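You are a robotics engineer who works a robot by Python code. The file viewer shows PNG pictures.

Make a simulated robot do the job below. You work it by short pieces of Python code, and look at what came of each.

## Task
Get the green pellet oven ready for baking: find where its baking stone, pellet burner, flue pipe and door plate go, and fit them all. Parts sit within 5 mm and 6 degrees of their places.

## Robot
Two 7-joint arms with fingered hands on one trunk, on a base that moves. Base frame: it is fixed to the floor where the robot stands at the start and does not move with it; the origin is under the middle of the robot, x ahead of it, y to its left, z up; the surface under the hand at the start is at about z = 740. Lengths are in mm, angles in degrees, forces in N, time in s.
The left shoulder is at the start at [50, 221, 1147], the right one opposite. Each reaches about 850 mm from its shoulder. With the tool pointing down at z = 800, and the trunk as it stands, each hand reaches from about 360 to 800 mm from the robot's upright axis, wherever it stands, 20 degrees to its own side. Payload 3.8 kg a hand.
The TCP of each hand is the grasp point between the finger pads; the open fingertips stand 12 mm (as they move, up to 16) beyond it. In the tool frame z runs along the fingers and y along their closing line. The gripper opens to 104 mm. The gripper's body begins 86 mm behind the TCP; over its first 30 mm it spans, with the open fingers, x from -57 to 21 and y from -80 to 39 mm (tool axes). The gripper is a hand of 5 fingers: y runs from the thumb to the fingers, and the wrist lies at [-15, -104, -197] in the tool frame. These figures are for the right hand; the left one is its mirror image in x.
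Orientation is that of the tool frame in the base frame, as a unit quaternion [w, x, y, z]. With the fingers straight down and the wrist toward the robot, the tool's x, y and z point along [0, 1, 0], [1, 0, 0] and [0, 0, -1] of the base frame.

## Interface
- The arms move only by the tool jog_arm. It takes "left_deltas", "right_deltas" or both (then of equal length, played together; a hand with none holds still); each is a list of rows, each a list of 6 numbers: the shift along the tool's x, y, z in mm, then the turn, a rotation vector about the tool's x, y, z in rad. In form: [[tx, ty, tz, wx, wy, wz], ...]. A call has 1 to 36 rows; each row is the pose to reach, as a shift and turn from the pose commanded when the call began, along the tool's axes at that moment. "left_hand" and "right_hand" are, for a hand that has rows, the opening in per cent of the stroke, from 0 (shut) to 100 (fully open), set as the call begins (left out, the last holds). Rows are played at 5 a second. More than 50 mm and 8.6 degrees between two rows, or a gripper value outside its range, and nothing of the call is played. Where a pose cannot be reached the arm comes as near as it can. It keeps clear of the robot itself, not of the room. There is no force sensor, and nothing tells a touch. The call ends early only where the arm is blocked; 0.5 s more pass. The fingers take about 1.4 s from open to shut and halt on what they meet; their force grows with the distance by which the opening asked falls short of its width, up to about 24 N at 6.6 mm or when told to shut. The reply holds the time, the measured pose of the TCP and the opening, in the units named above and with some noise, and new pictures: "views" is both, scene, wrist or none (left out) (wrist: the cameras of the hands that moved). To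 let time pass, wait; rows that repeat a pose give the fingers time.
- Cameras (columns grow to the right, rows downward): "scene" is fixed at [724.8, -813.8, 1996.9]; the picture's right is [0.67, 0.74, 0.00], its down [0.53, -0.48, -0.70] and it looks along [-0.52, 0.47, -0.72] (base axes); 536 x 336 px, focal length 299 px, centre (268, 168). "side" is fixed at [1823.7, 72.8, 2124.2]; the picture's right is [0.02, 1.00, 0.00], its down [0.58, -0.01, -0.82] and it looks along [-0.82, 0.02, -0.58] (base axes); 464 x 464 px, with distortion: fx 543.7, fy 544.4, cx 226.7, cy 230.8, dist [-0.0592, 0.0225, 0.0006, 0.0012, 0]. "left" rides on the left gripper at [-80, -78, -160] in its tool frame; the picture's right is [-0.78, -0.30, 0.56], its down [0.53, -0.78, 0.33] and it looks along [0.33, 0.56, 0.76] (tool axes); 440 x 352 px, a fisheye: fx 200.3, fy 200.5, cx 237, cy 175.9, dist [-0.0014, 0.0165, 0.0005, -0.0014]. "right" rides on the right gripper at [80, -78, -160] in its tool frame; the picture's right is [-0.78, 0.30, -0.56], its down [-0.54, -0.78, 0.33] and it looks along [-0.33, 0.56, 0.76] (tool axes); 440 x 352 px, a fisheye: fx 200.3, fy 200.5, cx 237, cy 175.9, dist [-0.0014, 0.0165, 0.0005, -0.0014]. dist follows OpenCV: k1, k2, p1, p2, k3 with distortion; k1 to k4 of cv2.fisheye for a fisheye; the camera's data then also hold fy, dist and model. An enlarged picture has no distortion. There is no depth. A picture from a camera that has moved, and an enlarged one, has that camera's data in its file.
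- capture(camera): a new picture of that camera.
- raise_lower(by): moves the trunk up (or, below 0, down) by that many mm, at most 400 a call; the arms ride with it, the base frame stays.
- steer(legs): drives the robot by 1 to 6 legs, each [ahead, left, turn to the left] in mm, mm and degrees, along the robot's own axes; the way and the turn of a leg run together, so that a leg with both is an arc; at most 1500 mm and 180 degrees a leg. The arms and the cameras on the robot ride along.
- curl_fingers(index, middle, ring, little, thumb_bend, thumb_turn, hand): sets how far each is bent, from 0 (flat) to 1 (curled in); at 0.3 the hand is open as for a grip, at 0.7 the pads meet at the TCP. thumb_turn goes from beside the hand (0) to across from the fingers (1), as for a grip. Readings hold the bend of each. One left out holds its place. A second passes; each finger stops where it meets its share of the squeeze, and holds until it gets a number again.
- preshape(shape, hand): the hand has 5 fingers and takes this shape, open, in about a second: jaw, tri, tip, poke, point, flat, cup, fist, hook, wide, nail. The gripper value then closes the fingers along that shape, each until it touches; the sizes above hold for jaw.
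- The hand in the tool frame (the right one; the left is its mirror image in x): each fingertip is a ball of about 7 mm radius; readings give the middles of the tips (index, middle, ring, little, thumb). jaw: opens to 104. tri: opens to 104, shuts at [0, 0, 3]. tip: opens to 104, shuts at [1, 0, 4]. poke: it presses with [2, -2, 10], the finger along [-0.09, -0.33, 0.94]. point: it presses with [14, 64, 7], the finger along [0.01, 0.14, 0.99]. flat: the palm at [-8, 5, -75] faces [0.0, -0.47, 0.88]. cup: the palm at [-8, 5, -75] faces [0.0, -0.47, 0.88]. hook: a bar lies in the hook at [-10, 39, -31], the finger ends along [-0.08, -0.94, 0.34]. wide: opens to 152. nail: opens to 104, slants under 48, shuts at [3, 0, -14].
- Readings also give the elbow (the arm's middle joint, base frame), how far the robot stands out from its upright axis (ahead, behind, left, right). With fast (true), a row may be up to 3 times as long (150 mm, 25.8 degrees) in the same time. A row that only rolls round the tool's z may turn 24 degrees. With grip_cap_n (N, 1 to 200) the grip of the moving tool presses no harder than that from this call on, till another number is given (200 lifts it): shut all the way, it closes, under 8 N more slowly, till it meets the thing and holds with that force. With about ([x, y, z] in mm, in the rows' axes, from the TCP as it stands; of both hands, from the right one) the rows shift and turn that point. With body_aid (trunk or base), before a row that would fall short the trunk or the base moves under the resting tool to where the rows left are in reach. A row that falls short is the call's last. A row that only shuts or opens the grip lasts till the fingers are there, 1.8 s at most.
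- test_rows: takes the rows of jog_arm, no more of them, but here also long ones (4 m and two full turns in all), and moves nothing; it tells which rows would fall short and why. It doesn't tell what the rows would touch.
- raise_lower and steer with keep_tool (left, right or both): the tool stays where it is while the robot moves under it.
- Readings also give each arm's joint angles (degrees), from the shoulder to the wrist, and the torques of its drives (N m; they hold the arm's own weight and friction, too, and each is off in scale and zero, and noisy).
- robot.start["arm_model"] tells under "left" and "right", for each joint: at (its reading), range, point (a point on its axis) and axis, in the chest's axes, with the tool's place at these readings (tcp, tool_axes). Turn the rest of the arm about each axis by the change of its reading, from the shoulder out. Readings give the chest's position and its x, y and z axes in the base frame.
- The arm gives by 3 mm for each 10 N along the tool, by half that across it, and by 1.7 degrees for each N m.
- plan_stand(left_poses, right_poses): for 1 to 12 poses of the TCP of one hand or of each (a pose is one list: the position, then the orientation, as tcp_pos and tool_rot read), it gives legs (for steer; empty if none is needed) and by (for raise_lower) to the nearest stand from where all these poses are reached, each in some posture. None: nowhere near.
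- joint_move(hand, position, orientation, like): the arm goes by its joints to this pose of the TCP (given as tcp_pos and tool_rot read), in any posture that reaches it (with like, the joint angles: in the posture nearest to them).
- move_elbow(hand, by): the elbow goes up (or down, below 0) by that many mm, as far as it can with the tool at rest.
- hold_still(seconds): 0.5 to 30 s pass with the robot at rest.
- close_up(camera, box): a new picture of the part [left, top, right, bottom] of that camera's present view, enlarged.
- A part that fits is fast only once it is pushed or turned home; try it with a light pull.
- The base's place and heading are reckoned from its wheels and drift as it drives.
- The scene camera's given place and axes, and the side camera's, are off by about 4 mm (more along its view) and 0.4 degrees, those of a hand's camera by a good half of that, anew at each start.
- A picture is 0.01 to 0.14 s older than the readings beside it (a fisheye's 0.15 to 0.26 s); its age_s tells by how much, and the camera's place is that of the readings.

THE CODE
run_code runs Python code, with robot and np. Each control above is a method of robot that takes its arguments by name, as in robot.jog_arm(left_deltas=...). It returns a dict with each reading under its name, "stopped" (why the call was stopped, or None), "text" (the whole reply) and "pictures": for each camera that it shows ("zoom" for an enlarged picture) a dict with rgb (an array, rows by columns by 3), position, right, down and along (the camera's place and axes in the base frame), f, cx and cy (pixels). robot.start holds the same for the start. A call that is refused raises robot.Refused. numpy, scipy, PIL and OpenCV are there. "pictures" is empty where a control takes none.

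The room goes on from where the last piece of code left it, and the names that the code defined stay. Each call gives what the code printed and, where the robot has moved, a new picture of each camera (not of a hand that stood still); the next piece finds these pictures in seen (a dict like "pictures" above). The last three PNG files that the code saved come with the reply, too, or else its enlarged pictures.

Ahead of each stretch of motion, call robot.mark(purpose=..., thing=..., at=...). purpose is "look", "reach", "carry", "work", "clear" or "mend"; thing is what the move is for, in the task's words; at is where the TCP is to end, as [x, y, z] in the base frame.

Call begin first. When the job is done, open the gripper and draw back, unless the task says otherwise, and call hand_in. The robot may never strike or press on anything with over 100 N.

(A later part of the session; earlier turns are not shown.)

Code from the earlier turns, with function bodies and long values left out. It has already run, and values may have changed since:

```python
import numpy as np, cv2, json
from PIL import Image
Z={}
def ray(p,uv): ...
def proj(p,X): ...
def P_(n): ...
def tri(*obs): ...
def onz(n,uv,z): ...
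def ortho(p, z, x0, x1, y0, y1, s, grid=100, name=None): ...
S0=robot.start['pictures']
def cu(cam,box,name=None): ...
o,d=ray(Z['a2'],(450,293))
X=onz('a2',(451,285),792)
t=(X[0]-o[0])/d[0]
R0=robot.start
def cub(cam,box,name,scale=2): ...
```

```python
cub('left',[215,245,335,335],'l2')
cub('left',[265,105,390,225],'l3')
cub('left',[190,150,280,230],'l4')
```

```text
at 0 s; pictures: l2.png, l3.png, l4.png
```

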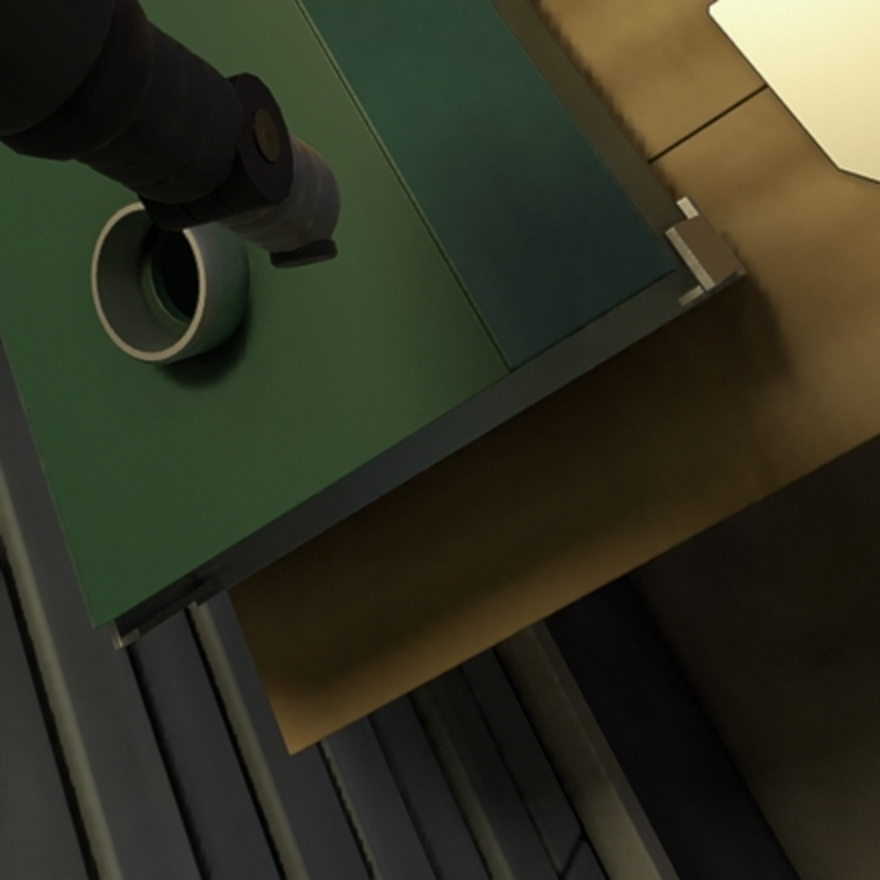

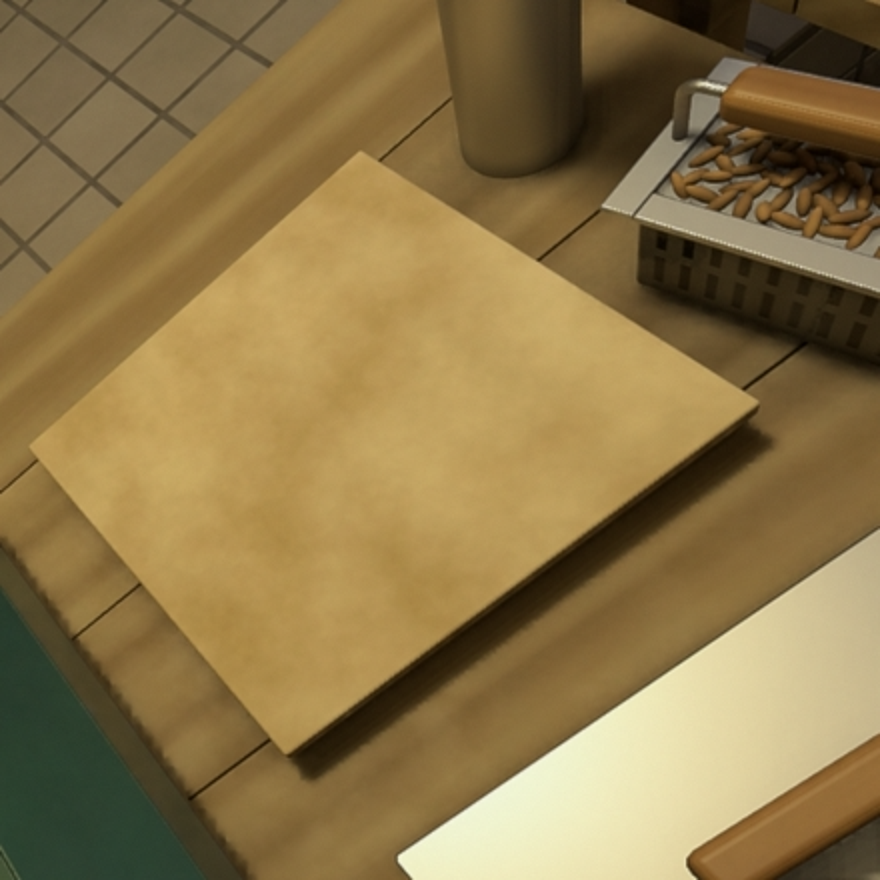

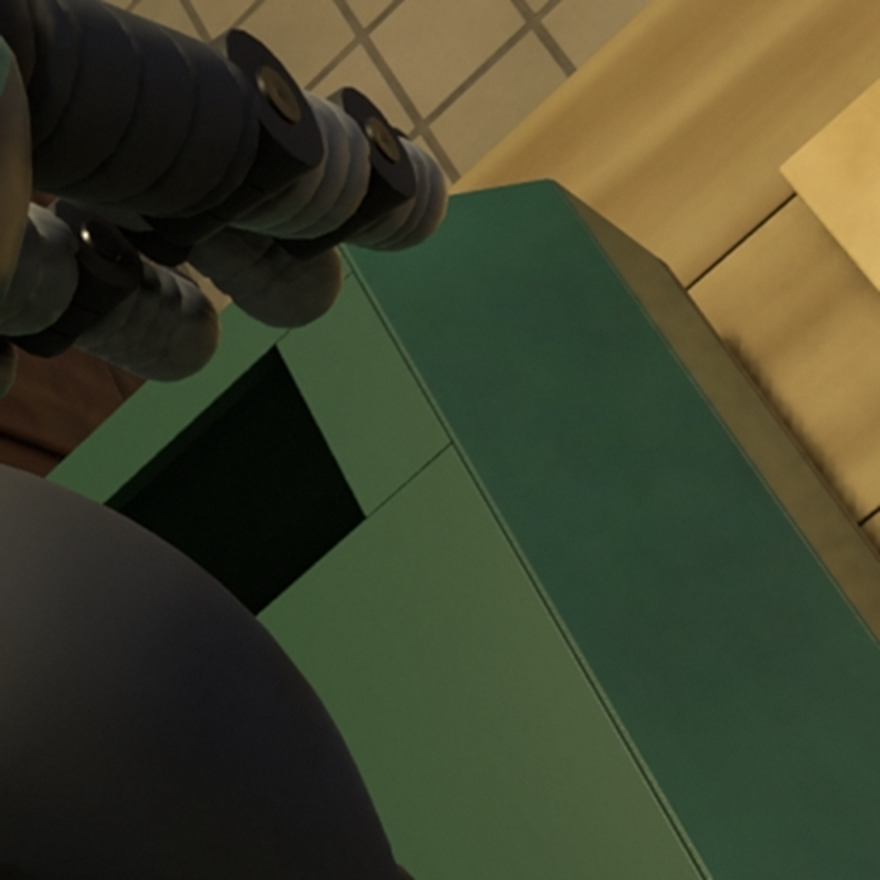

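```python
from scipy.optimize import least_squares
from scipy.spatial.transform import Rotation as Rot
CAM={}  # picture name -> camera
for n in Z:
    p=Z[n]; pos=np.array(p['position'])
    CAM[n]=min(S0,key=lambda c:np.linalg.norm(np.array(S0[c]['position'])-pos))
SHOT={n:0 for n in Z}
SC={n:1 for n in Z}
for n in ['r3','r4','r5','l2','l3','l4']: SC[n]=2
def q2R(q): return Rot.from_quat([q[1],q[2],q[3],q[0]]).as_matrix()
def R2q(R):
    q=Rot.from_matrix(R).as_quat(); return [float(q[3]),float(q[0]),float(q[1]),float(q[2])]
OBS={
'hole FR':[('a4',(132,92)),('c5',(276,102)),('l4',(365,517))],
'hole FL':[('a4',(296,70)),('c5',(307,38))],
'hole BR':[('a4',(172,164)),('c5',(350,134)),('l4',(276,345))],
'hole BL':[('a4',(341,140)),('c5',(378,67))],
'top BR':[('a4',(140,199)),('c5',(368,167))],
'top BL':[('a4',(408,161)),('c5',(410,60))],
'shoulder BR':[('a4',(52,272)),('c5',(325,237)),('l4',(553,180)),('r4',(323,38))],
'bottom BR':[('a4',(36,345)),('c5',(290,282)),('r4',(355,174))],
'top FR':[('a3',(219,60)),('c4',(167,146)),('l2',(511,371))],
'top FL':[('a',(240,57)),('c4',(238,47)),('l2',(94,628))],
'shoulder FR':[('a3',(127,146)),('c4',(126,223)),('l2',(675,270))],
'collar':[('a3',(420,84)),('c4',(298,103)),('l2',(149,283))],
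'stone FL':[('a2',(334,24)),('c3',(194,57)),('r4',(170,521)),('l3',(287,753))],
'stone BL':[('a2',(451,285)),('c3',(395,153)),('r4',(467,243)),('l3',(30,446))],
'stone BR':[('a2',(71,346)),('r4',(851,460)),('l3',(361,151))],
'stone FR':[('r4',(727,727)),('l3',(760,404))],
'cap tip':[('a1',(240,150)),('c3',(380,205))],
'door BL':[('b',(331,138)),('c2',(332,121)),('r5',(293,177)),('l3',(396,859))],
'door BR':[('c2',(215,308)),('r5',(857,351))],
'door TL':[('b',(265,70)),('c2',(189,89)),('r5',(197,468))],
'door TR':[('b',(121,88)),('c2',(106,203)),('r5',(671,548))],
'door SR':[('b',(92,124)),('c2',(135,265)),('r5',(808,466))],
'door SL':[('r5',(153,316)),('l2',(839,169)),('b',(314,95))],
'burner FR':[('a1',(53,153)),('c1',(141,193)),('r3',(642,810))],
'burner BR':[('a1',(145,323)),('c1',(344,266)),('r3',(678,218))],
'burner BL':[('c1',(360,169)),('r3',(297,113)),('l3',(602,206))],
'burner FL':[('c1',(164,101)),('r3',(211,751))],
'table FL':[('c4',(132,118)),('l2',(290,754))],
}
def tipw(r,h,i): return np.array(r[h+'_tcp_pos'])+q2R(r[h+'_tool_rot'])@np.array(r[h+'_fingertips'][i])
KNOWN=[('h3',(174,446),tipw(R0,'left',0),2.5),('h3',(200,450),tipw(R0,'left',1),2.5),('h3',(226,443),tipw(R0,'left',2),2.5),('h1',(179,259),tipw(R0,'left',4),2.5),('h2',(208,232),tipw(R0,'right',4),2.5)]
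for n,uv,X,s in KNOWN: print(n,uv,proj(Z[n],X))
COR={c:np.zeros(6) for c in S0}
def corr(p,c6):
    M=np.stack([p['right'],p['down'],p['along']],1).astype(float)
    U,_,Vt=np.linalg.svd(M); M=U@Vt
    M2=M@Rot.from_rotvec(np.radians(c6[3:])).as_matrix()
    q=dict(p); q['position']=np.array(p['position'])+M@c6[:3]; q['right'],q['down'],q['along']=M2.T
    return q
def uvn(n,uv): return (np.array(uv,float)+0.5)/SC[n]-0.5
PTS={}
def BA(extra=None,verbose=True):
    names=list(OBS); cams=list(COR)
    shots=sorted({(CAM[n],SHOT[n]) for k in names for n,_ in OBS[k] if CAM[n] in('left','right')})
    x0=np.concatenate([COR[c] for c in cams]+[np.zeros(6) for s in shots]+[PTS[k] if k in PTS else tri(*[(n,uvn(n,uv)) for n,uv in OBS[k]])[0] for k in names])
    nc=6*len(cams); ns=nc+6*len(shots)
    def f(x,rep=False):
        C={c:x[6*i:6*i+6] for i,c in enumerate(cams)}; SS={s:x[nc+6*i:nc+6*i+6] for i,s in enumerate(shots)}
        Pn={k:x[ns+3*i:ns+3*i+3] for i,k in enumerate(names)}
        cache={}
        def cam(n):
            if n not in cache: cache[n]=corr(Z[n],C[CAM[n]]+SS.get((CAM[n],SHOT[n]),0))
            return cache[n]
        r=[]
        for k in names:
            for n,uv in OBS[k]:
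                o,d=ray(cam(n),uvn(n,uv)); v=Pn[k]-o; e=v-d*(v@d); s=0.7 if CAM[n]=='scene' else 0.5
                r+=list(e/s)
                if rep and np.linalg.norm(e)>1.2: print('  res',k,n,round(np.linalg.norm(e),1))
        for n,uv,X,s in KNOWN:
            o,d=ray(cam(n),uvn(n,uv)); v=X-o; r+=list((v-d*(v@d))/s)
        for c in cams:
            sg=np.array([3,3,5,.3,.3,.3])*(1 if c in('scene','side') else .55); r+=list(C[c]/sg)
        for s in shots: r+=list(SS[s]/np.array([.4,.4,.4,.06,.06,.06]))
        if extra: r+=extra(Pn)
        return np.array(r)
    s=least_squares(f,x0,loss='soft_l1',f_scale=2)
    x=s.x
    for i,c in enumerate(cams): COR[c]=x[6*i:6*i+6]
    for i,k in enumerate(names): PTS[k]=x[ns+3*i:ns+3*i+3]
    f(x,True)
    if verbose:
        for c in cams: print(c,COR[c])
        for k in names: print(k,PTS[k])
def flat(Pn):
    r=[]
    for g in [['hole FR','hole FL','hole BR','hole BL'],['top FR','top FL','top BR','top BL'],['stone FL','stone BL','stone BR','stone FR'],['door BL','door BR','door TL','door TR','door SR','door SL'],['burner FR','burner BR','burner BL','burner FL']]:
        z=np.array([Pn[k][2] for k in g]); r+=list((z-z.mean())/0.4)
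    return r
BA(flat)
```

```text
h3 (174, 446) [[175.16 444.8 ]]
h3 (200, 450) [[201.18 447.15]]
h3 (226, 443) [[228.67 441.77]]
h1 (179, 259) [[168.58 259.12]]
h2 (208, 232) [[198.19 230.88]]
  res bottom BR c5 1.4
  res top FL c4 2.9
  res door BR c2 1.3
  res door SR c2 1.4
  res burner FR c1 1.7
scene [-0.91  1.69  0.    0.23 -0.36  0.23]
right [-1.77 -0.18 -5.45 -0.02 -0.12  0.17]
left [ 0.37 -1.48 -1.4   0.07  0.09 -0.1 ]
side [ 2.09 -1.79 -0.03 -0.08 -0.06 -0.08]
hole FR [604.57 557.36 933.07]
hole FL [585.07 676.28 933.05]
hole BR [672.61 568.02 933.06]
hole BL [652.99 686.47 933.13]
top BR [702.15 539.38 931.05]
top BL [671.05 725.93 930.96]
shoulder BR [710.67 488.01 872.42]
bottom BR [709.07 487.72 796.95]
top FR [328.87 477.64 931.22]
top FL [297.65 666.99 930.73]
shoulder FR [337.38 426.28 871.04]
collar [390.81 583.03 962.01]
stone FL [483.55 397.09 778.76]
stone BL [728.4  439.81 778.56]
stone BR [773.11 181.47 778.12]
stone FR [528.03 139.49 778.43]
cap tip [ 743.47  108.2  1033.55]
door BL [423.87 381.08 745.75]
door BR [471.88  96.92 745.96]
door TL [297.59 310.47 745.57]
door TR [328.83 122.53 745.73]
door SR [393.77  83.23 745.65]
door SL [346.32 368.84 745.66]
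burner FR [535.61   6.53 822.32]
burner BR [663.8   59.64 822.43]
burner BL [631.54 138.02 822.48]
burner FL [503.38  84.82 822.36]
table FL [205.69 727.58 736.44]
at 0 s; pictures: none, as the robot has not moved
```

```python
def flat(Pn):
    r=[]
    for g in [['hole FR','hole FL','hole BR','hole BL'],['top FR','top FL','top BR','top BL'],['stone FL','stone BL','stone BR','stone FR'],['door BL','door BR','door TL','door TR','door SR','door SL'],['burner FR','burner BR','burner BL','burner FL']]:
        z=np.array([Pn[k][2] for k in g]); r+=list((z-z.mean())/0.4)
    r.append((Pn['door BL'][2]-743)/1.5)
    return r
OBS['top FL']=[('a',(240,57)),('l2',(94,628))]
BA(flat,False)
def C_(n): return corr(Z[n],COR[CAM[n]])
def oz(n,uv,z): return onz(C_(n),uvn(n,uv),z)
def tr(*o): return tri(*[(C_(n),uvn(n,uv)) for n,uv in o])
for k in PTS: print(k,PTS[k])
print('body',oz('c1',(133,243),740),oz('c1',(293,299),740),oz('r3',(178,800),740),oz('r3',(468,836),740),oz('l3',(639,281),740))
print('handle ends',tr(('r3',(520,590)),('c1',(207,132)),('a1',(137,112))),tr(('r3',(552,180)),('c1',(334,174)),('l3',(728,100))))
print('wire foot',tr(('r3',(441,745)),('c1',(166,148))),tr(('r3',(493,192)),('c1',(343,213)),('l3',(680,137))))
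print('wire top',tr(('r3',(513,603)),('c1',(204,126))),tr(('r3',(553,172)),('c1',(337,177)),('l3',(724,90))))
print('flue', oz('w3',(315,310),740),oz('w3',(268,278),740),oz('w3',(361,278),740),oz('l3',(510,178),740),oz('r3',(535,133),740))
print('collar',[oz('a3',uv,961) for uv in [(377,84),(463,84),(420,59),(420,109)]],[oz('l2',uv,961) for uv in [(91,275),(207,285),(155,363)]])

# arm model
AM=robot.start['arm_model']
def fk(h,q,chest,full=False):
    m=AM[h]; R=np.eye(3); t=np.zeros(3); pts=[];axs=[]
    for i in range(7):
        p=np.array(m['point'][i]); a=np.array(m['axis'][i]); a=a/np.linalg.norm(a)
        pts.append(R@p+t); axs.append(R@a)
        Ri=Rot.from_rotvec(a*np.radians(q[i]-m['at'][i])).as_matrix()
        t=R@(p-Ri@p)+t; R=R@Ri
    cp,cR=chest
    P=cR@(R@np.array(m['tcp'])+t)+cp; RR=cR@R@np.array(m['tool_axes']).T
    if full: return P,RR,np.array([cR@p+cp for p in pts]),np.array([cR@a for a in axs])
    return P,RR
def chest_of(r): return np.array(r['chest position']),np.array(r['chest axes']).T
def ik(h,P,R,chest,q0,iters=150,pull=0.02):
    rg=np.array(AM[h]['range']); q=np.array(q0,float); mid=rg.mean(1); half=(rg[:,1]-rg[:,0])/2
    for it in range(iters):
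        p,r,pts,axs=fk(h,q,chest,True)
        e=np.concatenate([(P-p)/200,Rot.from_matrix(R@r.T).as_rotvec()])
        J=np.concatenate([np.cross(axs,p-pts).T/200,axs.T])
        s=(q-mid)/half
        W=1/(1+20*np.abs(s)**12)
        Jp=(W[:,None]*J.T)@np.linalg.inv(J@(W[:,None]*J.T)+1e-4*np.eye(6))
        dq=Jp@e+(np.eye(7)-Jp@J)@(-pull*s**5*3)
        n=np.abs(dq).max()
        if n>0.15: dq*=0.15/n
        q=np.clip(q+np.degrees(dq),rg[:,0]+1,rg[:,1]-1)
        if np.linalg.norm(e)<1e-3 and it>8: break
    p,r=fk(h,q,chest)
    return q,np.linalg.norm(P-p),np.degrees(np.linalg.norm(Rot.from_matrix(R@r.T).as_rotvec()))
CH=chest_of(R0)
for h in('left','right'): print(fk(h,R0[h+'_joint angles'],CH,True))
```

```text
res bottom BR c5 1.4
  res door BR c2 1.4
  res door SR c2 1.4
  res burner FR c1 1.6
hole FR [604.58 558.13 931.88]
hole FL [584.9  677.23 931.8 ]
hole BR [672.69 568.83 931.88]
hole BL [652.9  687.47 931.89]
top BR [702.26 540.12 929.93]
top BL [671.01 726.96 929.82]
shoulder BR [710.85 488.74 871.14]
bottom BR [709.26 488.49 795.51]
top FR [328.58 478.16 930.03]
top FL [297.15 668.11 929.8 ]
shoulder FR [337.05 426.83 869.48]
collar [390.51 583.79 960.74]
stone FL [483.51 397.65 777.22]
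stone BL [728.66 440.53 777.07]
stone BR [773.51 181.83 776.61]
stone FR [528.14 139.68 776.92]
cap tip [ 743.86  108.32 1032.73]
door BL [423.72 381.66 743.95]
door BR [472.03  97.04 744.2 ]
door TL [297.31 310.87 743.79]
door TR [328.71 122.64 743.97]
door SR [393.77  83.3  743.9 ]
door SL [346.03 369.36 743.9 ]
burner FR [535.86   6.55 820.92]
burner BR [664.17  59.79 821.05]
burner BL [631.78 138.28 821.1 ]
burner FL [503.54  84.92 820.97]
table FL [204.37 730.4  732.45]
body [543.33  19.88 740.  ] [648.63  67.99 740.  ] [519.05  79.25 740.  ] [543.54  20.16 740.  ] [626.17 123.07 740.  ]
handle ends (array([545.18,  55.46, 860.83]), array([0.31, 1.41, 1.26])) (array([624.85,  90.98, 859.15]), array([2.35, 0.3 , 2.39]))
wire foot (array([526.98,  48.88, 822.37]), array([0.64, 0.64])) (array([641.78,  96.65, 821.28]), array([0.46, 0.77, 0.95]))
wire top (array([541.91,  56.02, 861.69]), array([0.36, 0.36])) (array([627.77,  90.47, 859.79]), array([0.77, 0.27, 0.57]))
flue [772.29 108.55 740.  ] [748.51  80.57 740.  ] [749.49 137.07 740.  ] [722.93 127.9  740.  ] [718.79  91.51 740.  ]
collar [array([390.74, 557.6 , 961.  ]), array([391.6 , 608.49, 961.  ]), array([367.54, 588.5 , 961.  ]), array([414.31, 577.7 , 961.  ])] [array([400.4 , 609.08, 961.  ]), array([382.29, 560.67, 961.  ]), array([366.12, 590.79, 961.  ])]
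(array([ 429.6 ,  413.54, 1175.76]), array([[ 0.,  1.,  0.],
       [ 1., -0.,  0.],
       [ 0.,  0., -1.]]), array([[  49.73,  152.8 , 1146.88],
       [  49.75,  221.9 , 1146.97],
       [  63.98,  307.49, 1135.31],
       [ 117.28,  506.97, 1129.57],
       [ 191.24,  500.38, 1209.58],
       [ 324.95,  428.5 , 1372.85],
       [ 358.04,  428.51, 1328.99]]), array([[-0.  , -1.  ,  0.  ],
       [ 0.63, -0.  ,  0.77],
       [-0.16, -0.98,  0.13],
       [ 0.71, -0.21, -0.67],
       [-0.6 ,  0.32, -0.73],
       [-0.26, -0.94, -0.2 ],
       [-0.6 , -0.  ,  0.8 ]]))
(array([ 428.88,   33.58, 1101.13]), array([[ 0.,  1., -0.],
       [ 1., -0.,  0.],
       [ 0., -0., -1.]]), array([[  49.73, -151.3 , 1146.91],
       [  49.73, -220.3 , 1146.92],
       [ 131.5 , -250.04, 1157.28],
       [ 330.43, -293.05, 1192.48],
       [ 348.01, -192.79, 1231.47],
       [ 324.43,   18.7 , 1298.43],
       [ 357.47,   18.65, 1254.53]]), array([[-0.  , -1.  ,  0.  ],
       [ 0.13,  0.  , -0.99],
       [ 0.93, -0.34,  0.12],
       [-0.23, -0.32,  0.92],
       [-0.11,  0.95,  0.3 ],
       [-0.79,  0.1 , -0.6 ],
       [ 0.6 , -0.  , -0.8 ]]))
at 0 s; pictures: none, as the robot has not moved
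```

```python
def unit(a): a=np.array(a,float); return a/np.linalg.norm(a)
def hd(yaw): return np.array([np.cos(np.radians(yaw)),np.sin(np.radians(yaw)),0.])
UP=np.array([0,0,1.])
def frame(y,z): y=unit(y); z=unit(z); return np.stack([np.cross(y,z),y,z],1)
def Rdown(yaw): return frame(hd(yaw),-UP)
def Rside(h,yaw): return frame(hd(yaw+(90 if h=='left' else -90)),hd(yaw))
def Rpalm(yaw,t):
    t=np.radians(t); return frame(-np.sin(t)*hd(yaw)-np.cos(t)*UP,np.cos(t)*hd(yaw)-np.sin(t)*UP)
def Rover(yaw,t):
    t=np.radians(t); return frame(np.sin(t)*hd(yaw)+np.cos(t)*UP,np.cos(t)*hd(yaw)-np.sin(t)*UP)
def Rz(a): return Rot.from_euler('z',a,degrees=True).as_matrix()
OY=9.4; U=hd(OY); V=hd(OY+90); O=np.array([312.9,573.1,0])
def W(u,v,z): return O+u*U+v*V+z*UP
def toO(X): X=np.array(X)-O; return np.array([X@U,X@V,X[2]])
for k in PTS: print(k,toO(PTS[k]))
def chest_at(x,y,hdg,dz=0): return Rz(hdg)@CH[0]+np.array([x,y,dz]),Rz(hdg)@CH[1]
rng=np.random.default_rng(0)
def sols(h,P,R,ch,n=14):
    rg=np.array(AM[h]['range']); out=[]
    for i in range(n):
        q,e,a=ik(h,P,R,ch,rg[:,0]+(rg[:,1]-rg[:,0])*(0.2+0.6*rng.random(7)),100)
        if e<1 and a<.5 and not any(np.abs(q-o).max()<35 for o in out): out.append(q)
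    return out
def show(name,h,P,R,ch):
    print(name)
    for q in sols(h,P,R,ch): print('   ',q.round(0),'elbow',fk(h,q,ch,True)[2][3].round(0))
show('burner pick','left',np.array([585,73,862]),Rdown(-67.5),CH)
show('burner place','left',np.array([629,623,975]),Rdown(9.4),CH)
show('flue pick','left',np.array([744,108,935]),Rside('left',-50),CH)
show('flue place','left',np.array([390,584,1130]),Rside('left',-20),CH)
ch=chest_at(0,0,40,-100)
show('stone L pick','left',W(165,-250,772),Rpalm(OY,15),ch)
show('stone L ins','left',W(-255,80,815),Rpalm(OY,15),ch)
show('stone R pick','right',W(320,-440,772),Rpalm(OY+80,15),ch)
show('stone R ins','right',W(-100,-110,815),Rpalm(OY+80,15),ch)
```

```text
hole FR [285.32 -62.41 931.88]
hole FL [285.36  58.3  931.8 ]
hole BR [354.26 -62.98 931.88]
hole BL [354.12  57.31 931.89]
top BR [378.74 -96.12 929.93]
top BL [378.43  93.31 929.82]
shoulder BR [ 378.83 -148.22  871.14]
bottom BR [ 377.22 -148.21  795.51]
top FR [ -0.04 -96.23 930.03]
top FL [ -0.02  96.31 929.8 ]
shoulder FR [  -0.07 -148.25  869.48]
collar [ 78.31  -2.12 960.74]
stone FL [ 139.66 -200.96  777.22]
stone BL [ 388.52 -198.69  777.07]
stone BR [ 390.52 -461.24  776.61]
stone FR [ 141.56 -462.76  776.92]
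cap tip [ 349.26 -528.92 1032.73]
door BL [  78.07 -206.97  743.95]
door BR [  79.24 -495.66  744.2 ]
door TL [ -58.21 -256.16  743.79]
door TR [ -57.97 -447.    743.97]
door SR [  -0.22 -496.43  743.9 ]
door SL [  -0.59 -206.41  743.9 ]
burner FR [ 127.44 -595.36  820.92]
burner BR [ 262.72 -563.79  821.05]
burner BL [ 243.58 -481.06  821.1 ]
burner FL [ 108.34 -512.76  820.97]
table FL [-81.39 172.91 732.45]
burner pick
    [ 115.   28. -132.   78.  -33.   32.  128.] elbow [ 313.  339. 1205.]
    [ 47.  -9.   2.  78.  25. -99. -57.] elbow [252. 177. 939.]
    [  49.    8.  -18.   78. -133.   90.  136.] elbow [260. 256. 946.]
    [ 55.  20. -34.  78.  63. -80. -38.] elbow [270. 308. 973.]
burner place
    [ 109.   30.  122.   22. -102.  -58.  -47.] elbow [ 288.  391. 1177.]
    [ 87.  45. -18.  22.  43. -68. -28.] elbow [ 265.  421. 1131.]
    [ 111.   49. -131.   22.  -42.   53.  152.] elbow [ 256.  429. 1175.]
    [101.  28.  90.  22. -66. -65. -47.] elbow [ 292.  387. 1160.]
    [ 90.  33.  41.  22. -15. -71. -39.] elbow [ 285.  397. 1134.]
    [-63. 140.  -4.  23.  14.  51. 141.] elbow [ 269.  412. 1190.]
    [ 98.  29.  78.  22. 127.  67. 135.] elbow [ 292.  387. 1153.]
    [  86.   43.  -10.   22. -144.   69.  151.] elbow [ 268.  418. 1130.]
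flue pick
    [  36.    4.  -10.   71. -143.    9. -118.] elbow [211. 237. 902.]
    [ 42.  19. -33.  71. -39. -10. 161.] elbow [227. 302. 927.]
    [ 35.  -0.  -5.  71.  47. -12.  46.] elbow [209. 217. 901.]
    [  72.   35.  -88.   71.  -50.  -32. -142.] elbow [ 281.  364. 1035.]
    [ 40.  16. -27.  71. 153.   8. -37.] elbow [222. 288. 919.]
flue place
    [ 41. 140. -75. 122. 109.  42.  96.] elbow [ -56.  432. 1323.]
    [ 22.  15.  70. 122.  57. -73.  53.] elbow [124. 325. 882.]
    [  70.    4.   85.  122.   26. -103.   21.] elbow [ 306.  272. 1012.]
    [ 42. 140. -76. 122. -71. -41. -84.] elbow [ -58.  433. 1320.]
    [ 109.  137. -100.  122. -140.    3.  -49.] elbow [-141.  441. 1105.]
    [107. 137. -99. 122.  22.  -3. 151.] elbow [-141.  442. 1111.]
    [ 124.  140. -105.  122. -106.   13.  -90.] elbow [-130.  432. 1050.]
    [-37.  36.  71. 122.  75. -26.  79.] elbow [-100.  415.  984.]
stone L pick
    [ 31. -21. -16.  87.  -5. -78. 168.] elbow [ 69. 201. 810.]
    [  65.   18.  -69.   87. -142.   64.   35.] elbow [ 44. 409. 901.]
    [ 110.   12. -126.   87.   64.  -33. -113.] elbow [  93.  414. 1091.]
stone L ins
    [ 105.   -9.  109.  117.  -63. -100.   41.] elbow [ 132.  373. 1074.]
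    [ 124.   -1.  121.  117.  103.   82. -146.] elbow [  88.  392. 1160.]
    [ 47. 115. -67. 117. 132. -29. 127.] elbow [-323.  379. 1131.]
    [   1.   26.   44.  117.   62. -102.  136.] elbow [-208.  307.  793.]
    [  -6.  139.  -43.  117. -132.  -29.   51.] elbow [-182.  405. 1244.]
    [ 62. 113. -78. 117. -58.  33. -46.] elbow [-337.  372. 1104.]
    [ 133.  121. -126.  117.  -87.   61.  -35.] elbow [-347.  340.  957.]
    [-55.  61.  58. 117. -84.  56. -35.] elbow [-352.  345.  979.]
stone R pick
    [ 48.   9.  24.  69.  27. -97. 112.] elbow [373. -47. 845.]
    [  44.   24.    4.   69. -130.   88.  -57.] elbow [ 396. -113.  850.]
    [ 59.  53. -49.  69. -86.  62. -48.] elbow [ 446. -199.  940.]
    [ 108.   53. -129.   69.  -33.   39.  -65.] elbow [ 470. -181. 1062.]
    [ 92. -15. 102.  69. -52. -87.  69.] elbow [ 370.   83. 1008.]
    [ 108.   -7.  130.   69.  103.   72. -118.] elbow [ 396.   59. 1081.]
    [ 48.  43. -25.  69.  77. -73. 131.] elbow [ 427. -177.  895.]
stone R ins
    [  89.   11.  -95.  104. -130.   60.   53.] elbow [418.  27. 997.]
    [ 107.    7. -111.  104.   58.  -46. -115.] elbow [ 408.   44. 1082.]
at 0 s; pictures: none, as the robot has not moved
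```

```python
def reg(n,cam,sc=1,shot=0): CAM[n]=cam; SC[n]=sc; SHOT[n]=shot
cub('side',[150,190,260,310],'w4'); reg('w4','side',2)
cub('scene',[235,165,345,295],'w5'); reg('w5','scene',2)
cub('right',[45,255,185,352],'w6'); reg('w6','right',2)
def pose(P,R): return [float(x) for x in P]+R2q(R)
print(robot.plan_stand(left_poses=[pose([629,623,1070],Rdown(9.4)),pose([629,623,975],Rdown(9.4))]))
print(robot.plan_stand(left_poses=[pose([629,623,1070],Rdown(9.4)),pose([585,73,862],Rdown(-67.5))]))
print(robot.plan_stand(left_poses=[pose(W(165,-250,772),Rpalm(OY,15)),pose(W(-255,80,815),Rpalm(OY,15))],right_poses=[pose(W(320,-440,772),Rpalm(OY+80,15)),pose(W(-100,-110,815),Rpalm(OY+80,15))]))
```

```text
{'stopped': None, 'text': 'legs: [[75.0, 150.0, 0.0]]\nby: 0.0', 'legs': [[75.0, 150.0, 0.0]], 'by': 0.0, 'pictures': {}}
{'stopped': None, 'text': 'legs: [[75.0, 150.0, 0.0], [0.0, 0.0, -15.0]]\nby: -100.0', 'legs': [[75.0, 150.0, 0.0], [0.0, 0.0, -15.0]], 'by': -100.0, 'pictures': {}}
{'stopped': None, 'text': 'legs: [[75.0, -75.0, 0.0], [0.0, 0.0, 30.0]]\nby: -200.0', 'legs': [[75.0, -75.0, 0.0], [0.0, 0.0, 30.0]], 'by': -200.0, 'pictures': {}}
at 0 s; pictures: scene, side, w4.png, w5.png, w6.png
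```

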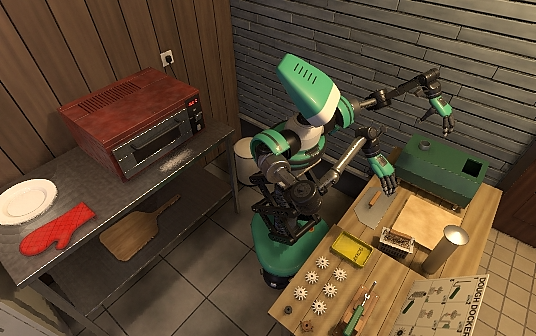

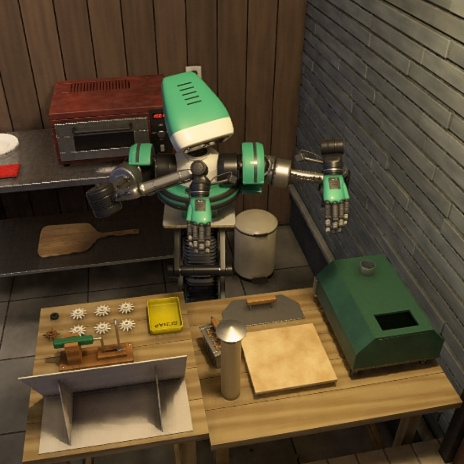

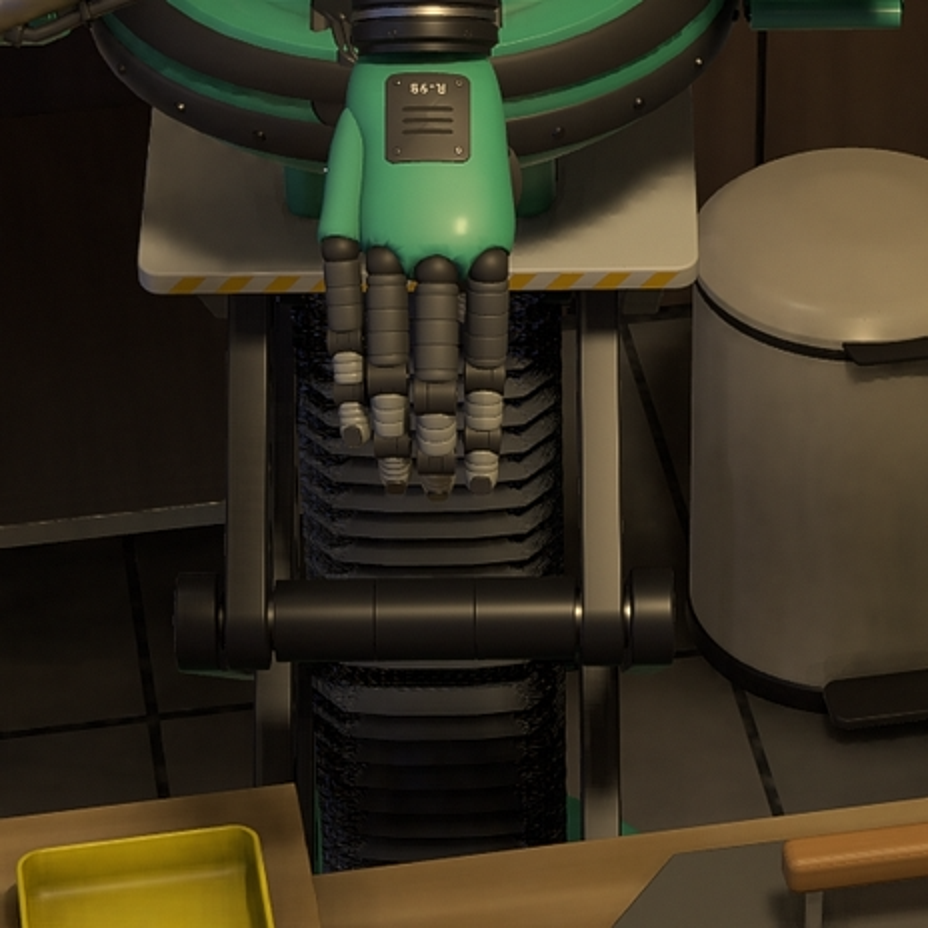

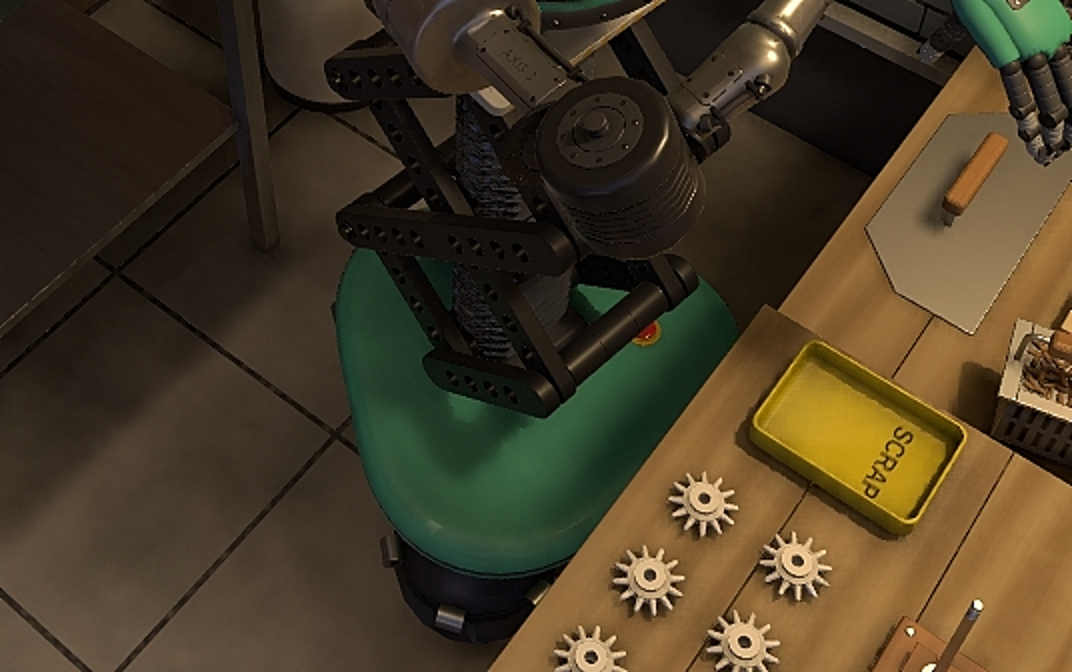

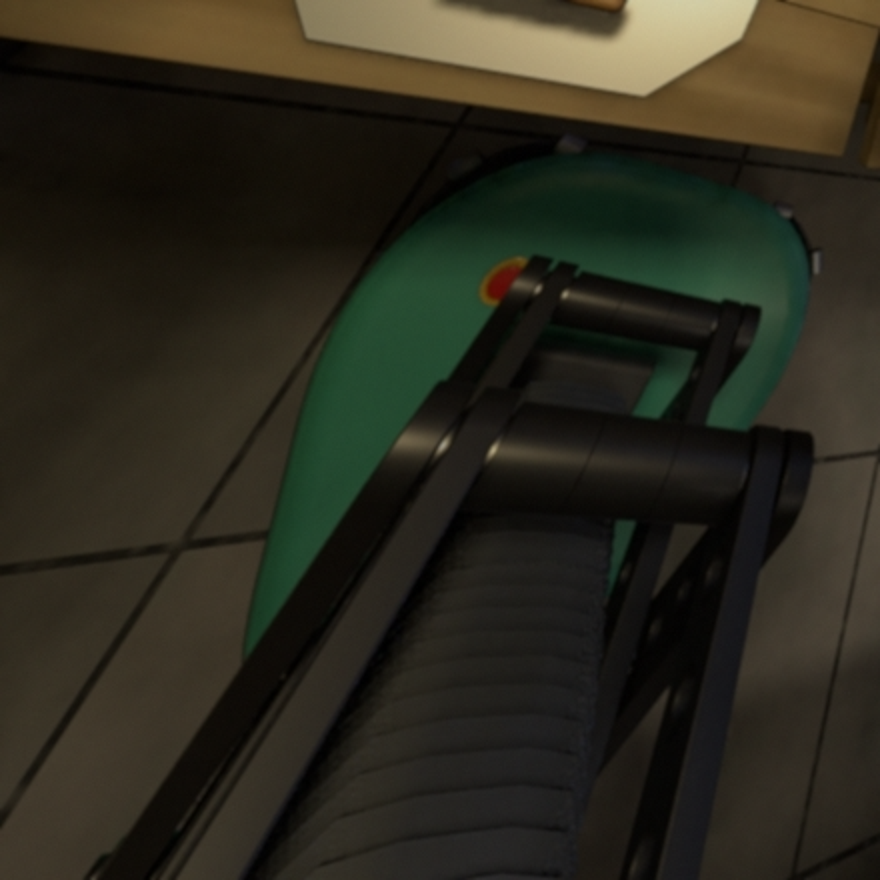

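```python
from scipy.interpolate import PchipInterpolator, CubicSpline
from scipy.spatial.transform import RotationSpline, Slerp
LAST=dict(robot.start)
CMD={'left':(np.array([429.1,413.0,1175.1]),Rdown(0)),'right':(np.array([428.9,34.1,1100.1]),Rdown(0))}
def meas(h,r=None):
    r=r or LAST; return np.array(r[h+'_tcp_pos']),q2R(r[h+'_tool_rot'])
def ang(Ra,Rb): return np.degrees(np.linalg.norm(Rot.from_matrix(Ra.T@Rb).as_rotvec()))
def curve(keys,vmax=40,wmax=7):
    d=[max(np.linalg.norm(np.array(b[0])-a[0])/vmax,ang(a[1],b[1])/wmax,1e-3) for a,b in zip(keys,keys[1:])]
    s=np.concatenate([[0],np.cumsum(d)])
    Pk=np.array([k[0] for k in keys],float); Rk=Rot.from_matrix(np.array([k[1] for k in keys]))
    fp=PchipInterpolator(s,Pk)
    q=Rk.as_quat()
    for i in range(1,len(q)):
        if q[i]@q[i-1]<0: q[i]*=-1
    if len(keys)>2: fq=PchipInterpolator(s,q); fr=lambda t:Rot.from_quat(fq(t)).as_matrix()
    else: sl=Slerp(s,Rk); fr=lambda t:sl(np.clip(t,0,s[-1])).as_matrix()
    ss=np.linspace(0,s[-1],400); PP=fp(ss); RR=fr(ss)
    dl=np.maximum(np.linalg.norm(np.diff(PP,axis=0),axis=1)/vmax,np.array([ang(a,b) for a,b in zip(RR,RR[1:])])/wmax)+1e-9
    L=np.concatenate([[0],np.cumsum(dl)])
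    return L[-1],lambda x:(fp(np.interp(x*L[-1],L,ss)),fr(np.interp(x*L[-1],L,ss)))
def prof(n,a=2.0,b=2.5):
    t=np.arange(n)+0.5; v=np.minimum(1,np.minimum((t+.1)/a,(n-t+.1)/b)); return np.cumsum(v)/v.sum(),v.sum()
def mkpath(keys,vmax=40,wmax=7,n=None):
    cs={h:curve([CMD[h]]+list(k),vmax,wmax) for h,k in keys.items()}
    L=max(c[0] for c in cs.values())
    if n is None:
        n=1
        while prof(n)[1]<L: n+=1
    x=prof(n)[0]
    return {h:[c[1](t) for t in x] for h,c in cs.items()}
def torows(h,poses):
    P0,R0_=CMD[h]
    return [[float(x) for x in np.concatenate([R0_.T@(P-P0),Rot.from_matrix(R0_.T@R).as_rotvec()])] for P,R in poses]
def status(r,hs=('left','right')):
    print('t',r['t'],'stopped',r['stopped'],'base',r['robot x, y, heading'],'chest',r['chest position'])
    for h in hs:
        P,R=meas(h,r); print(h,P,'err',P-CMD[h][0],round(ang(R,CMD[h][1]),2),'open',r[h+'_opening'],'q',r[h+'_joint angles'],'elbow',r[h+'_elbow'])
        print('   bend',r[h+'_bend'],'tips',r[h+'_fingertips'],'tq',r[h+'_joint torques'])
def play(path,**kw):
    global LAST
    n=len(next(iter(path.values()))); i=0
    while i<n:
        j=min(n,i+36)
        a={h+'_deltas':torows(h,p[i:j]) for h,p in path.items()}
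        r=robot.jog_arm(**a,**kw); LAST=r
        if r['stopped']:
            print(r['text'])
            for h in path: CMD[h]=meas(h,r)
            break
        for h,p in path.items(): CMD[h]=p[j-1]
        i=j
    status(r,list(path)); return r
def test(path,step=1):
    a={h+'_deltas':torows(h,p[::-1][::step][::-1]) for h,p in path.items()}
    print(robot.test_rows(**a)['text'])
def sim(h,poses,q=None,ch=None,pr=3):
    q=np.array(LAST[h+'_joint angles']) if q is None else np.array(q,float); ch=ch or chest_of(LAST)
    for i,(P,R) in enumerate(poses):
        q,e,a=ik(h,P,R,ch,q,40)
        if i%pr==0 or i==len(poses)-1 or e>1 or a>1: print(i,P.round(0),q.round(0),fk(h,q,ch,True)[2][3].round(0),'' if e<1 and a<1 else ('SHORT',round(e),round(a)))
    return q
def Rtilt(yaw,t): return Rdown(yaw)@Rot.from_euler('x',-t,degrees=True).as_matrix()
print(Rtilt(0,15))
BYAW=22.5; BH=np.array([584.4,72.8,860.5])
Rb=Rtilt(BYAW-90,15)
Pb=BH-Rb@np.array([5,0,5.])
pre=(Pb-Rb[:,2]*60,Rb)
Rw=Rpalm(50,20)
print(Rot.from_matrix(Rdown(0).T@Rw).as_rotvec(degrees=True))
fl=np.array([0,0.6,0.8])
def spin(R,a): return R@Rot.from_rotvec(fl*np.radians(a)).as_matrix()
for sgn in (1,-1):
    Rm=Rot.from_matrix(np.array([spin(Rdown(0),90*sgn),spin(Rw,-90*sgn)])).mean().as_matrix()
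    path=mkpath({'left':[(np.array([520,230,1060.]),Rtilt(-40,10)),pre],'right':[(np.array([480,-200,1080.]),Rm),(np.array([520,-380,1060.]),Rw)]})
    print(sgn,len(path['left'])); sim('right',path['right'],pr=5); test(path)
sim('left',path['left'],pr=5)
```

```text
[[ 0.    0.97  0.26]
 [ 1.    0.    0.  ]
 [ 0.    0.26 -0.97]]
[ 36.04  77.29 110.38]
1 23
0 [ 430.   28. 1100.] [ 118.   25.  -82.  114. -104.   96.  -91.] [ 309. -315. 1245.] 
5 [ 453.  -77. 1091.] [120.  55. -88. 126. -99.  80. -75.] [ 229. -441. 1219.] 
10 [ 478. -190. 1081.] [110.  78. -82. 125. -92.  72. -68.] [ 137. -500. 1169.] 
15 [ 500. -290. 1071.] [102.  86. -79. 113. -79.  73. -60.] [  98. -510. 1156.] 
20 [ 517. -368. 1062.] [ 97.  87. -76.  99. -69.  76. -44.] [  91. -511. 1153.] 
22 [ 520. -380. 1060.] [ 96.  87. -75.  97. -67.  77. -40.] [  92. -511. 1153.] 
every row is in reach
left fingertips at the last pose, as now bent (base frame): [[590.0, 31.0, 936.0], [607.0, 37.0, 935.0], [622.0, 43.0, 939.0], [633.0, 56.0, 957.0], [553.0, 138.0, 907.0]]
right fingertips at the last pose, as now bent (base frame): [[514.0, -398.0, 1005.0], [501.0, -386.0, 1004.0], [486.0, -378.0, 1005.0], [463.0, -382.0, 1014.0], [535.0, -364.0, 1116.0]]
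-1 34
0 [ 430.   30. 1100.] [ 119.   24.  -83.  113. -104.   96.  -94.] [ 310. -310. 1248.] 
5 [ 444.  -36. 1095.] [ 128.   35.  -93.  118.  -98.   82. -132.] [ 271. -365. 1273.] 
10 [ 460. -108. 1088.] [ 141.   46. -109.  123.  -92.   69. -171.] [ 220. -410. 1292.] ('SHORT', 2, 3)
11 [ 463. -123. 1087.] [ 143.   48. -111.  124.  -91.   67. -171.] [ 211. -419. 1290.] ('SHORT', 8, 12)
12 [ 466. -138. 1086.] [ 143.   51. -112.  124.  -91.   66. -171.] [ 204. -430. 1284.] ('SHORT', 14, 21)
13 [ 470. -154. 1084.] [ 142.   54. -112.  125.  -90.   66. -171.] [ 198. -440. 1273.] ('SHORT', 21, 31)
14 [ 473. -170. 1083.] [ 139.   57. -110.  125.  -90.   67. -171.] [ 193. -451. 1259.] ('SHORT', 28, 41)
15 [ 477. -186. 1081.] [ 134.   61. -105.  124.  -90.   68. -171.] [ 190. -461. 1240.] ('SHORT', 35, 52)
16 [ 480. -202. 1080.] [ 125.   64.  -95.  123.  -90.   71. -171.] [ 190. -469. 1216.] ('SHORT', 42, 63)
17 [ 484. -218. 1078.] [ 115.   66.  -84.  122.  -90.   74. -171.] [ 190. -474. 1192.] ('SHORT', 49, 73)
18 [ 487. -234. 1077.] [ 105.   66.  -73.  120.  -90.   77. -171.] [ 191. -476. 1173.] ('SHORT', 57, 84)
19 [ 491. -249. 1075.] [  97.   66.  -64.  118.  -90.   80. -171.] [ 193. -476. 1157.] ('SHORT', 63, 94)
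20 [ 494. -263. 1074.] [  91.   66.  -57.  116.  -90.   82. -171.] [ 194. -476. 1144.] ('SHORT', 70, 103)
21 [ 497. -276. 1072.] [  86.   65.  -51.  115.  -90.   84. -171.] [ 195. -475. 1134.] ('SHORT', 76, 113)
22 [ 499. -288. 1071.] [  82.   64.  -46.  113.  -90.   86. -171.] [ 197. -473. 1127.] ('SHORT', 82, 122)
23 [ 502. -299. 1070.] [  80.   63.  -43.  111.  -90.   87. -171.] [ 199. -472. 1120.] ('SHORT', 88, 131)
24 [ 504. -310. 1068.] [  78.   62.  -40.  110.  -90.   89. -171.] [ 201. -470. 1115.] ('SHORT', 94, 139)
25 [ 507. -320. 1067.] [  76.   61.  -38.  108.  -90.   90. -171.] [ 203. -468. 1111.] ('SHORT', 100, 148)
26 [ 509. -330. 1066.] [  75.   60.  -36.  107.  -90.   92. -171.] [ 206. -466. 1108.] ('SHORT', 105, 156)
27 [ 511. -339. 1065.] [  75.   59.  -34.  105.  -90.   93. -171.] [ 209. -463. 1105.] ('SHORT', 111, 164)
28 [ 513. -348. 1064.] [  75.   58.  -33.  103.  -90.   94. -171.] [ 212. -461. 1104.] ('SHORT', 117, 173)
30 [ 517. -365. 1062.] [ 51.  88. -28. 103. -70.  76. -22.] [  86. -512. 1146.] 
33 [ 520. -380. 1060.] [ 53.  85. -29.  97. -71.  80. -39.] [  96. -510. 1137.] 
right hand would fall short: row 12, 13, 14, 15, 16, 17, 18, 19, 20, 21, 22, 23, 24, 25, 26, 27 (row 12: joint 7 at its end (1 is at the shoulder); short by 15.0 mm and 8.0 degrees; another posture of the arm reaches the last pose; with body_aid the robot looks for a place from which the rows are in reach)
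left fingertips at the last pose, as now bent (base frame): [[590.0, 31.0, 936.0], [607.0, 37.0, 935.0], [622.0, 43.0, 939.0], [633.0, 56.0, 957.0], [553.0, 138.0, 907.0]]
right fingertips at the last pose, as now bent (base frame): [[514.0, -398.0, 1005.0], [501.0, -386.0, 1004.0], [486.0, -378.0, 1005.0], [463.0, -382.0, 1014.0], [535.0, -364.0, 1116.0]]
0 [ 431.  410. 1174.] [ 65.  84. -14. 109.  87. -96.  20.] [  96.  512. 1151.] 
5 [ 457.  361. 1148.] [ 70.  84. -26. 112.  91. -85.  15.] [ 101.  511. 1149.] 
10 [ 484.  308. 1115.] [ 69.  79. -32. 113.  91. -76.   9.] [ 123.  506. 1135.] 
15 [ 510.  254. 1078.] [ 68.  72. -37. 113.  90. -70.   1.] [ 153.  494. 1114.] 
20 [ 532.  201. 1037.] [ 66.  64. -41. 109.  89. -65.  -8.] [ 186.  475. 1088.] 
25 [551. 151. 991.] [ 64.  55. -45. 103.  89. -61. -19.] [ 215.  448. 1060.] 
30 [568. 104. 942.] [ 62.  45. -48.  94.  91. -60. -32.] [ 242.  412. 1032.] 
33 [573.  86. 923.] [ 61.  41. -48.  89.  91. -60. -37.] [ 250.  395. 1021.]
at 0 s; pictures: scene, side
```

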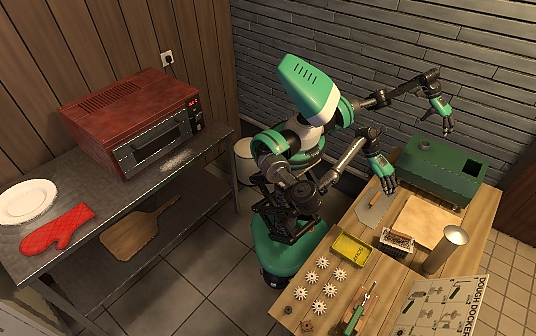

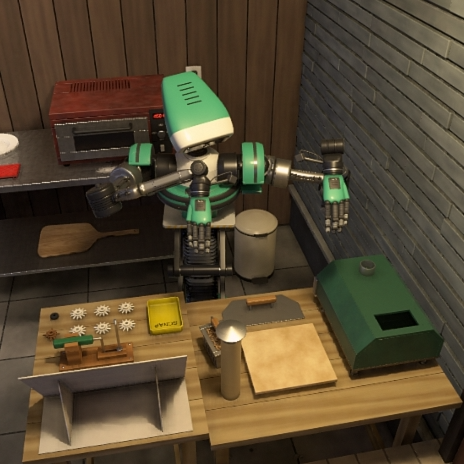

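```python
HC=W(319.8,-2.4,932)
for tl in (10,15,20):
    Rb=Rtilt(BYAW-90,tl); Pb=BH-Rb@np.array([5,0,5.]); Rp=Rtilt(OY,tl)
    Pp=HC+UP*(860.5-819)-Rp@np.array([5,0,5.])
    print(tl,Pp)
    test({'left':[(Pb+UP*60,Rb),(Pb,Rb),(Pb+UP*200,Rb),(np.array([570,400,1090.]),Rtilt(-20,tl)),(Pp+UP*100,Rp),(Pp,Rp)]})
    print(ik('left',Pp+UP*100,Rp,CH,[87,45,-18,22,43,-68,-28]))
```

```text
10 [628.76 617.89 978.42]
every row is in reach
left fingertips at the last pose, as now bent (base frame): [[688.0, 621.0, 986.0], [686.0, 638.0, 985.0], [684.0, 655.0, 989.0], [675.0, 669.0, 1007.0], [573.0, 608.0, 967.0]]
(array([ 81.74,  50.62, -14.18,  43.66,  46.67, -74.14, -19.59]), np.float64(0.0001544428165653155), np.float64(2.7160737240805965e-05))
15 [628.34 617.82 978.33]
every row is in reach
left fingertips at the last pose, as now bent (base frame): [[686.0, 621.0, 991.0], [685.0, 638.0, 990.0], [682.0, 655.0, 994.0], [672.0, 668.0, 1012.0], [574.0, 608.0, 962.0]]
(array([ 72.93,  53.25,  -9.76,  52.31,  50.24, -70.57, -17.27]), np.float64(0.0001455148316948086), np.float64(2.1838145716892254e-05))
20 [627.93 617.75 978.2 ]
every row is in reach
left fingertips at the last pose, as now bent (base frame): [[685.0, 621.0, 996.0], [683.0, 638.0, 995.0], [680.0, 654.0, 999.0], [668.0, 668.0, 1016.0], [575.0, 609.0, 957.0]]
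(array([ 64.75,  55.18,  -5.29,  59.  ,  53.25, -65.98, -15.68]), np.float64(0.00010079892674484981), np.float64(1.790015341830237e-05))
at 0 s; pictures: scene, side
```

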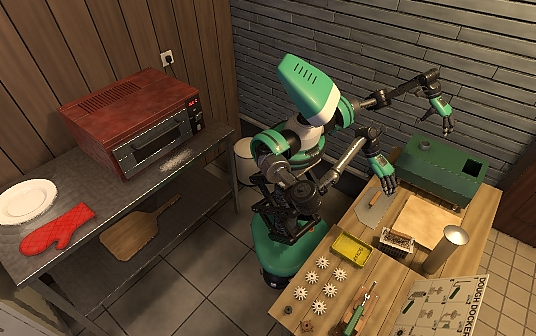

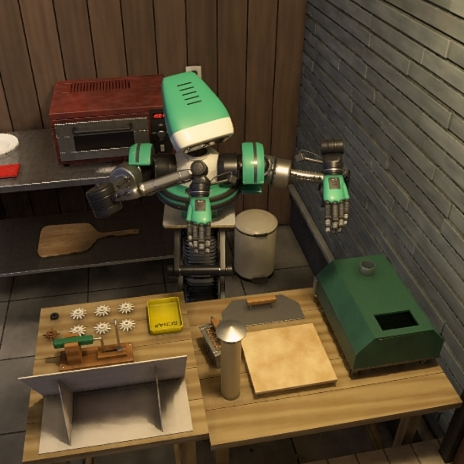

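```python
TL=10
Rb=Rtilt(BYAW-90,TL); Pb=BH-Rb@np.array([6,0,6.])
pre=(Pb-Rb[:,2]*50,Rb)
Rm=Rot.from_matrix(np.array([spin(Rdown(0),90),spin(Rw,-90)])).mean().as_matrix()
path=mkpath({'left':[(np.array([530,200,1040.]),Rtilt(-45,7)),pre],'right':[(np.array([480,-200,1080.]),Rm),(np.array([520,-380,1060.]),Rw)]})
robot.mark(purpose='reach',thing='pellet burner',at=[float(x) for x in Pb])
r=play(path,left_hand=55)
SH=1
def shot(cam,box,name,scale=2):
    p=cub(cam,box,name,scale); reg(name,cam,scale,SH); return p
def boxof(cam,X,m=15):
    p=robot.capture(camera=cam)['pictures'][cam]; uv=proj(corr(p,COR[cam]),np.array(X))
    lo=uv.min(0)-m; hi=uv.max(0)+m; H,Wd=p['rgb'].shape[:2]
    return [max(0,lo[0]),max(0,lo[1]),min(Wd,hi[0]),min(H,hi[1])]
def overlay(name,X,col=(255,0,0),lines=None,out=None):
    im=np.array(Image.open((out or name)+'.png').convert('RGB')); uv=(proj(C_(name),np.array(X))+.5)*SC[name]-.5
    if lines:
        for a,b in lines: cv2.line(im,tuple(int(round(t*8)) for t in uv[a]),tuple(int(round(t*8)) for t in uv[b]),col,1,cv2.LINE_AA,3)
    else:
        for u in uv: cv2.circle(im,tuple(int(round(t*8)) for t in u),24,col,1,cv2.LINE_AA,3)
    Image.fromarray(im).save((out or name)+'.png'); return uv
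bk=['burner FR','burner BR','burner BL','burner FL']
shot('left',boxof('left',[PTS[k] for k in bk]+[BH]),'l5')
print(overlay('l5',[PTS[k] for k in bk]+[BH]))
```

```text
t 5.2 stopped None base [-0.4, -0.9, 0.0] chest [10.5, 0.7, 1152.1]
left [576.6  78.2 915.1] err [ 1.46 -1.29 -0.55] 0.21 open 57.4 q [56.0, 30.6, -36.5, 87.1, 77.3, -72.4, -35.2] elbow [258.9, 355.5, 987.9]
   bend [0.48, 0.48, 0.48, 0.48, 0.48, 1.0] tips [[-5.7, 36.0, 3.8], [10.3, 35.9, 3.2], [26.4, 35.6, -0.1], [42.1, 37.9, -12.9], [-0.1, -36.4, 3.4]] tq [14.06, 2.46, 6.95, 5.12, 0.62, 0.88, 0.07]
right [ 521.8 -380.9 1060.4] err [ 1.8 -0.9  0.4] 0.27 open 103.7 q [71.1, 86.1, -48.6, 96.5, -69.1, 79.3, -39.6] elbow [96.7, -510.5, 1143.5]
   bend [0.3, 0.3, 0.3, 0.3, 0.3, 0.97] tips [[6.2, 58.6, 3.1], [-11.0, 58.5, 3.7], [-28.3, 58.8, 0.3], [-43.3, 56.9, -19.1], [-0.1, -58.9, 1.9]] tq [9.94, 5.62, 10.88, 0.42, 0.51, -0.69, -0.23]
[[506.45 107.32]
 [ 90.56 347.41]
 [150.8  653.63]
 [694.8  413.71]
 [250.3  327.95]]
at 5 s; pictures: scene, right, left, side, l5.png
```

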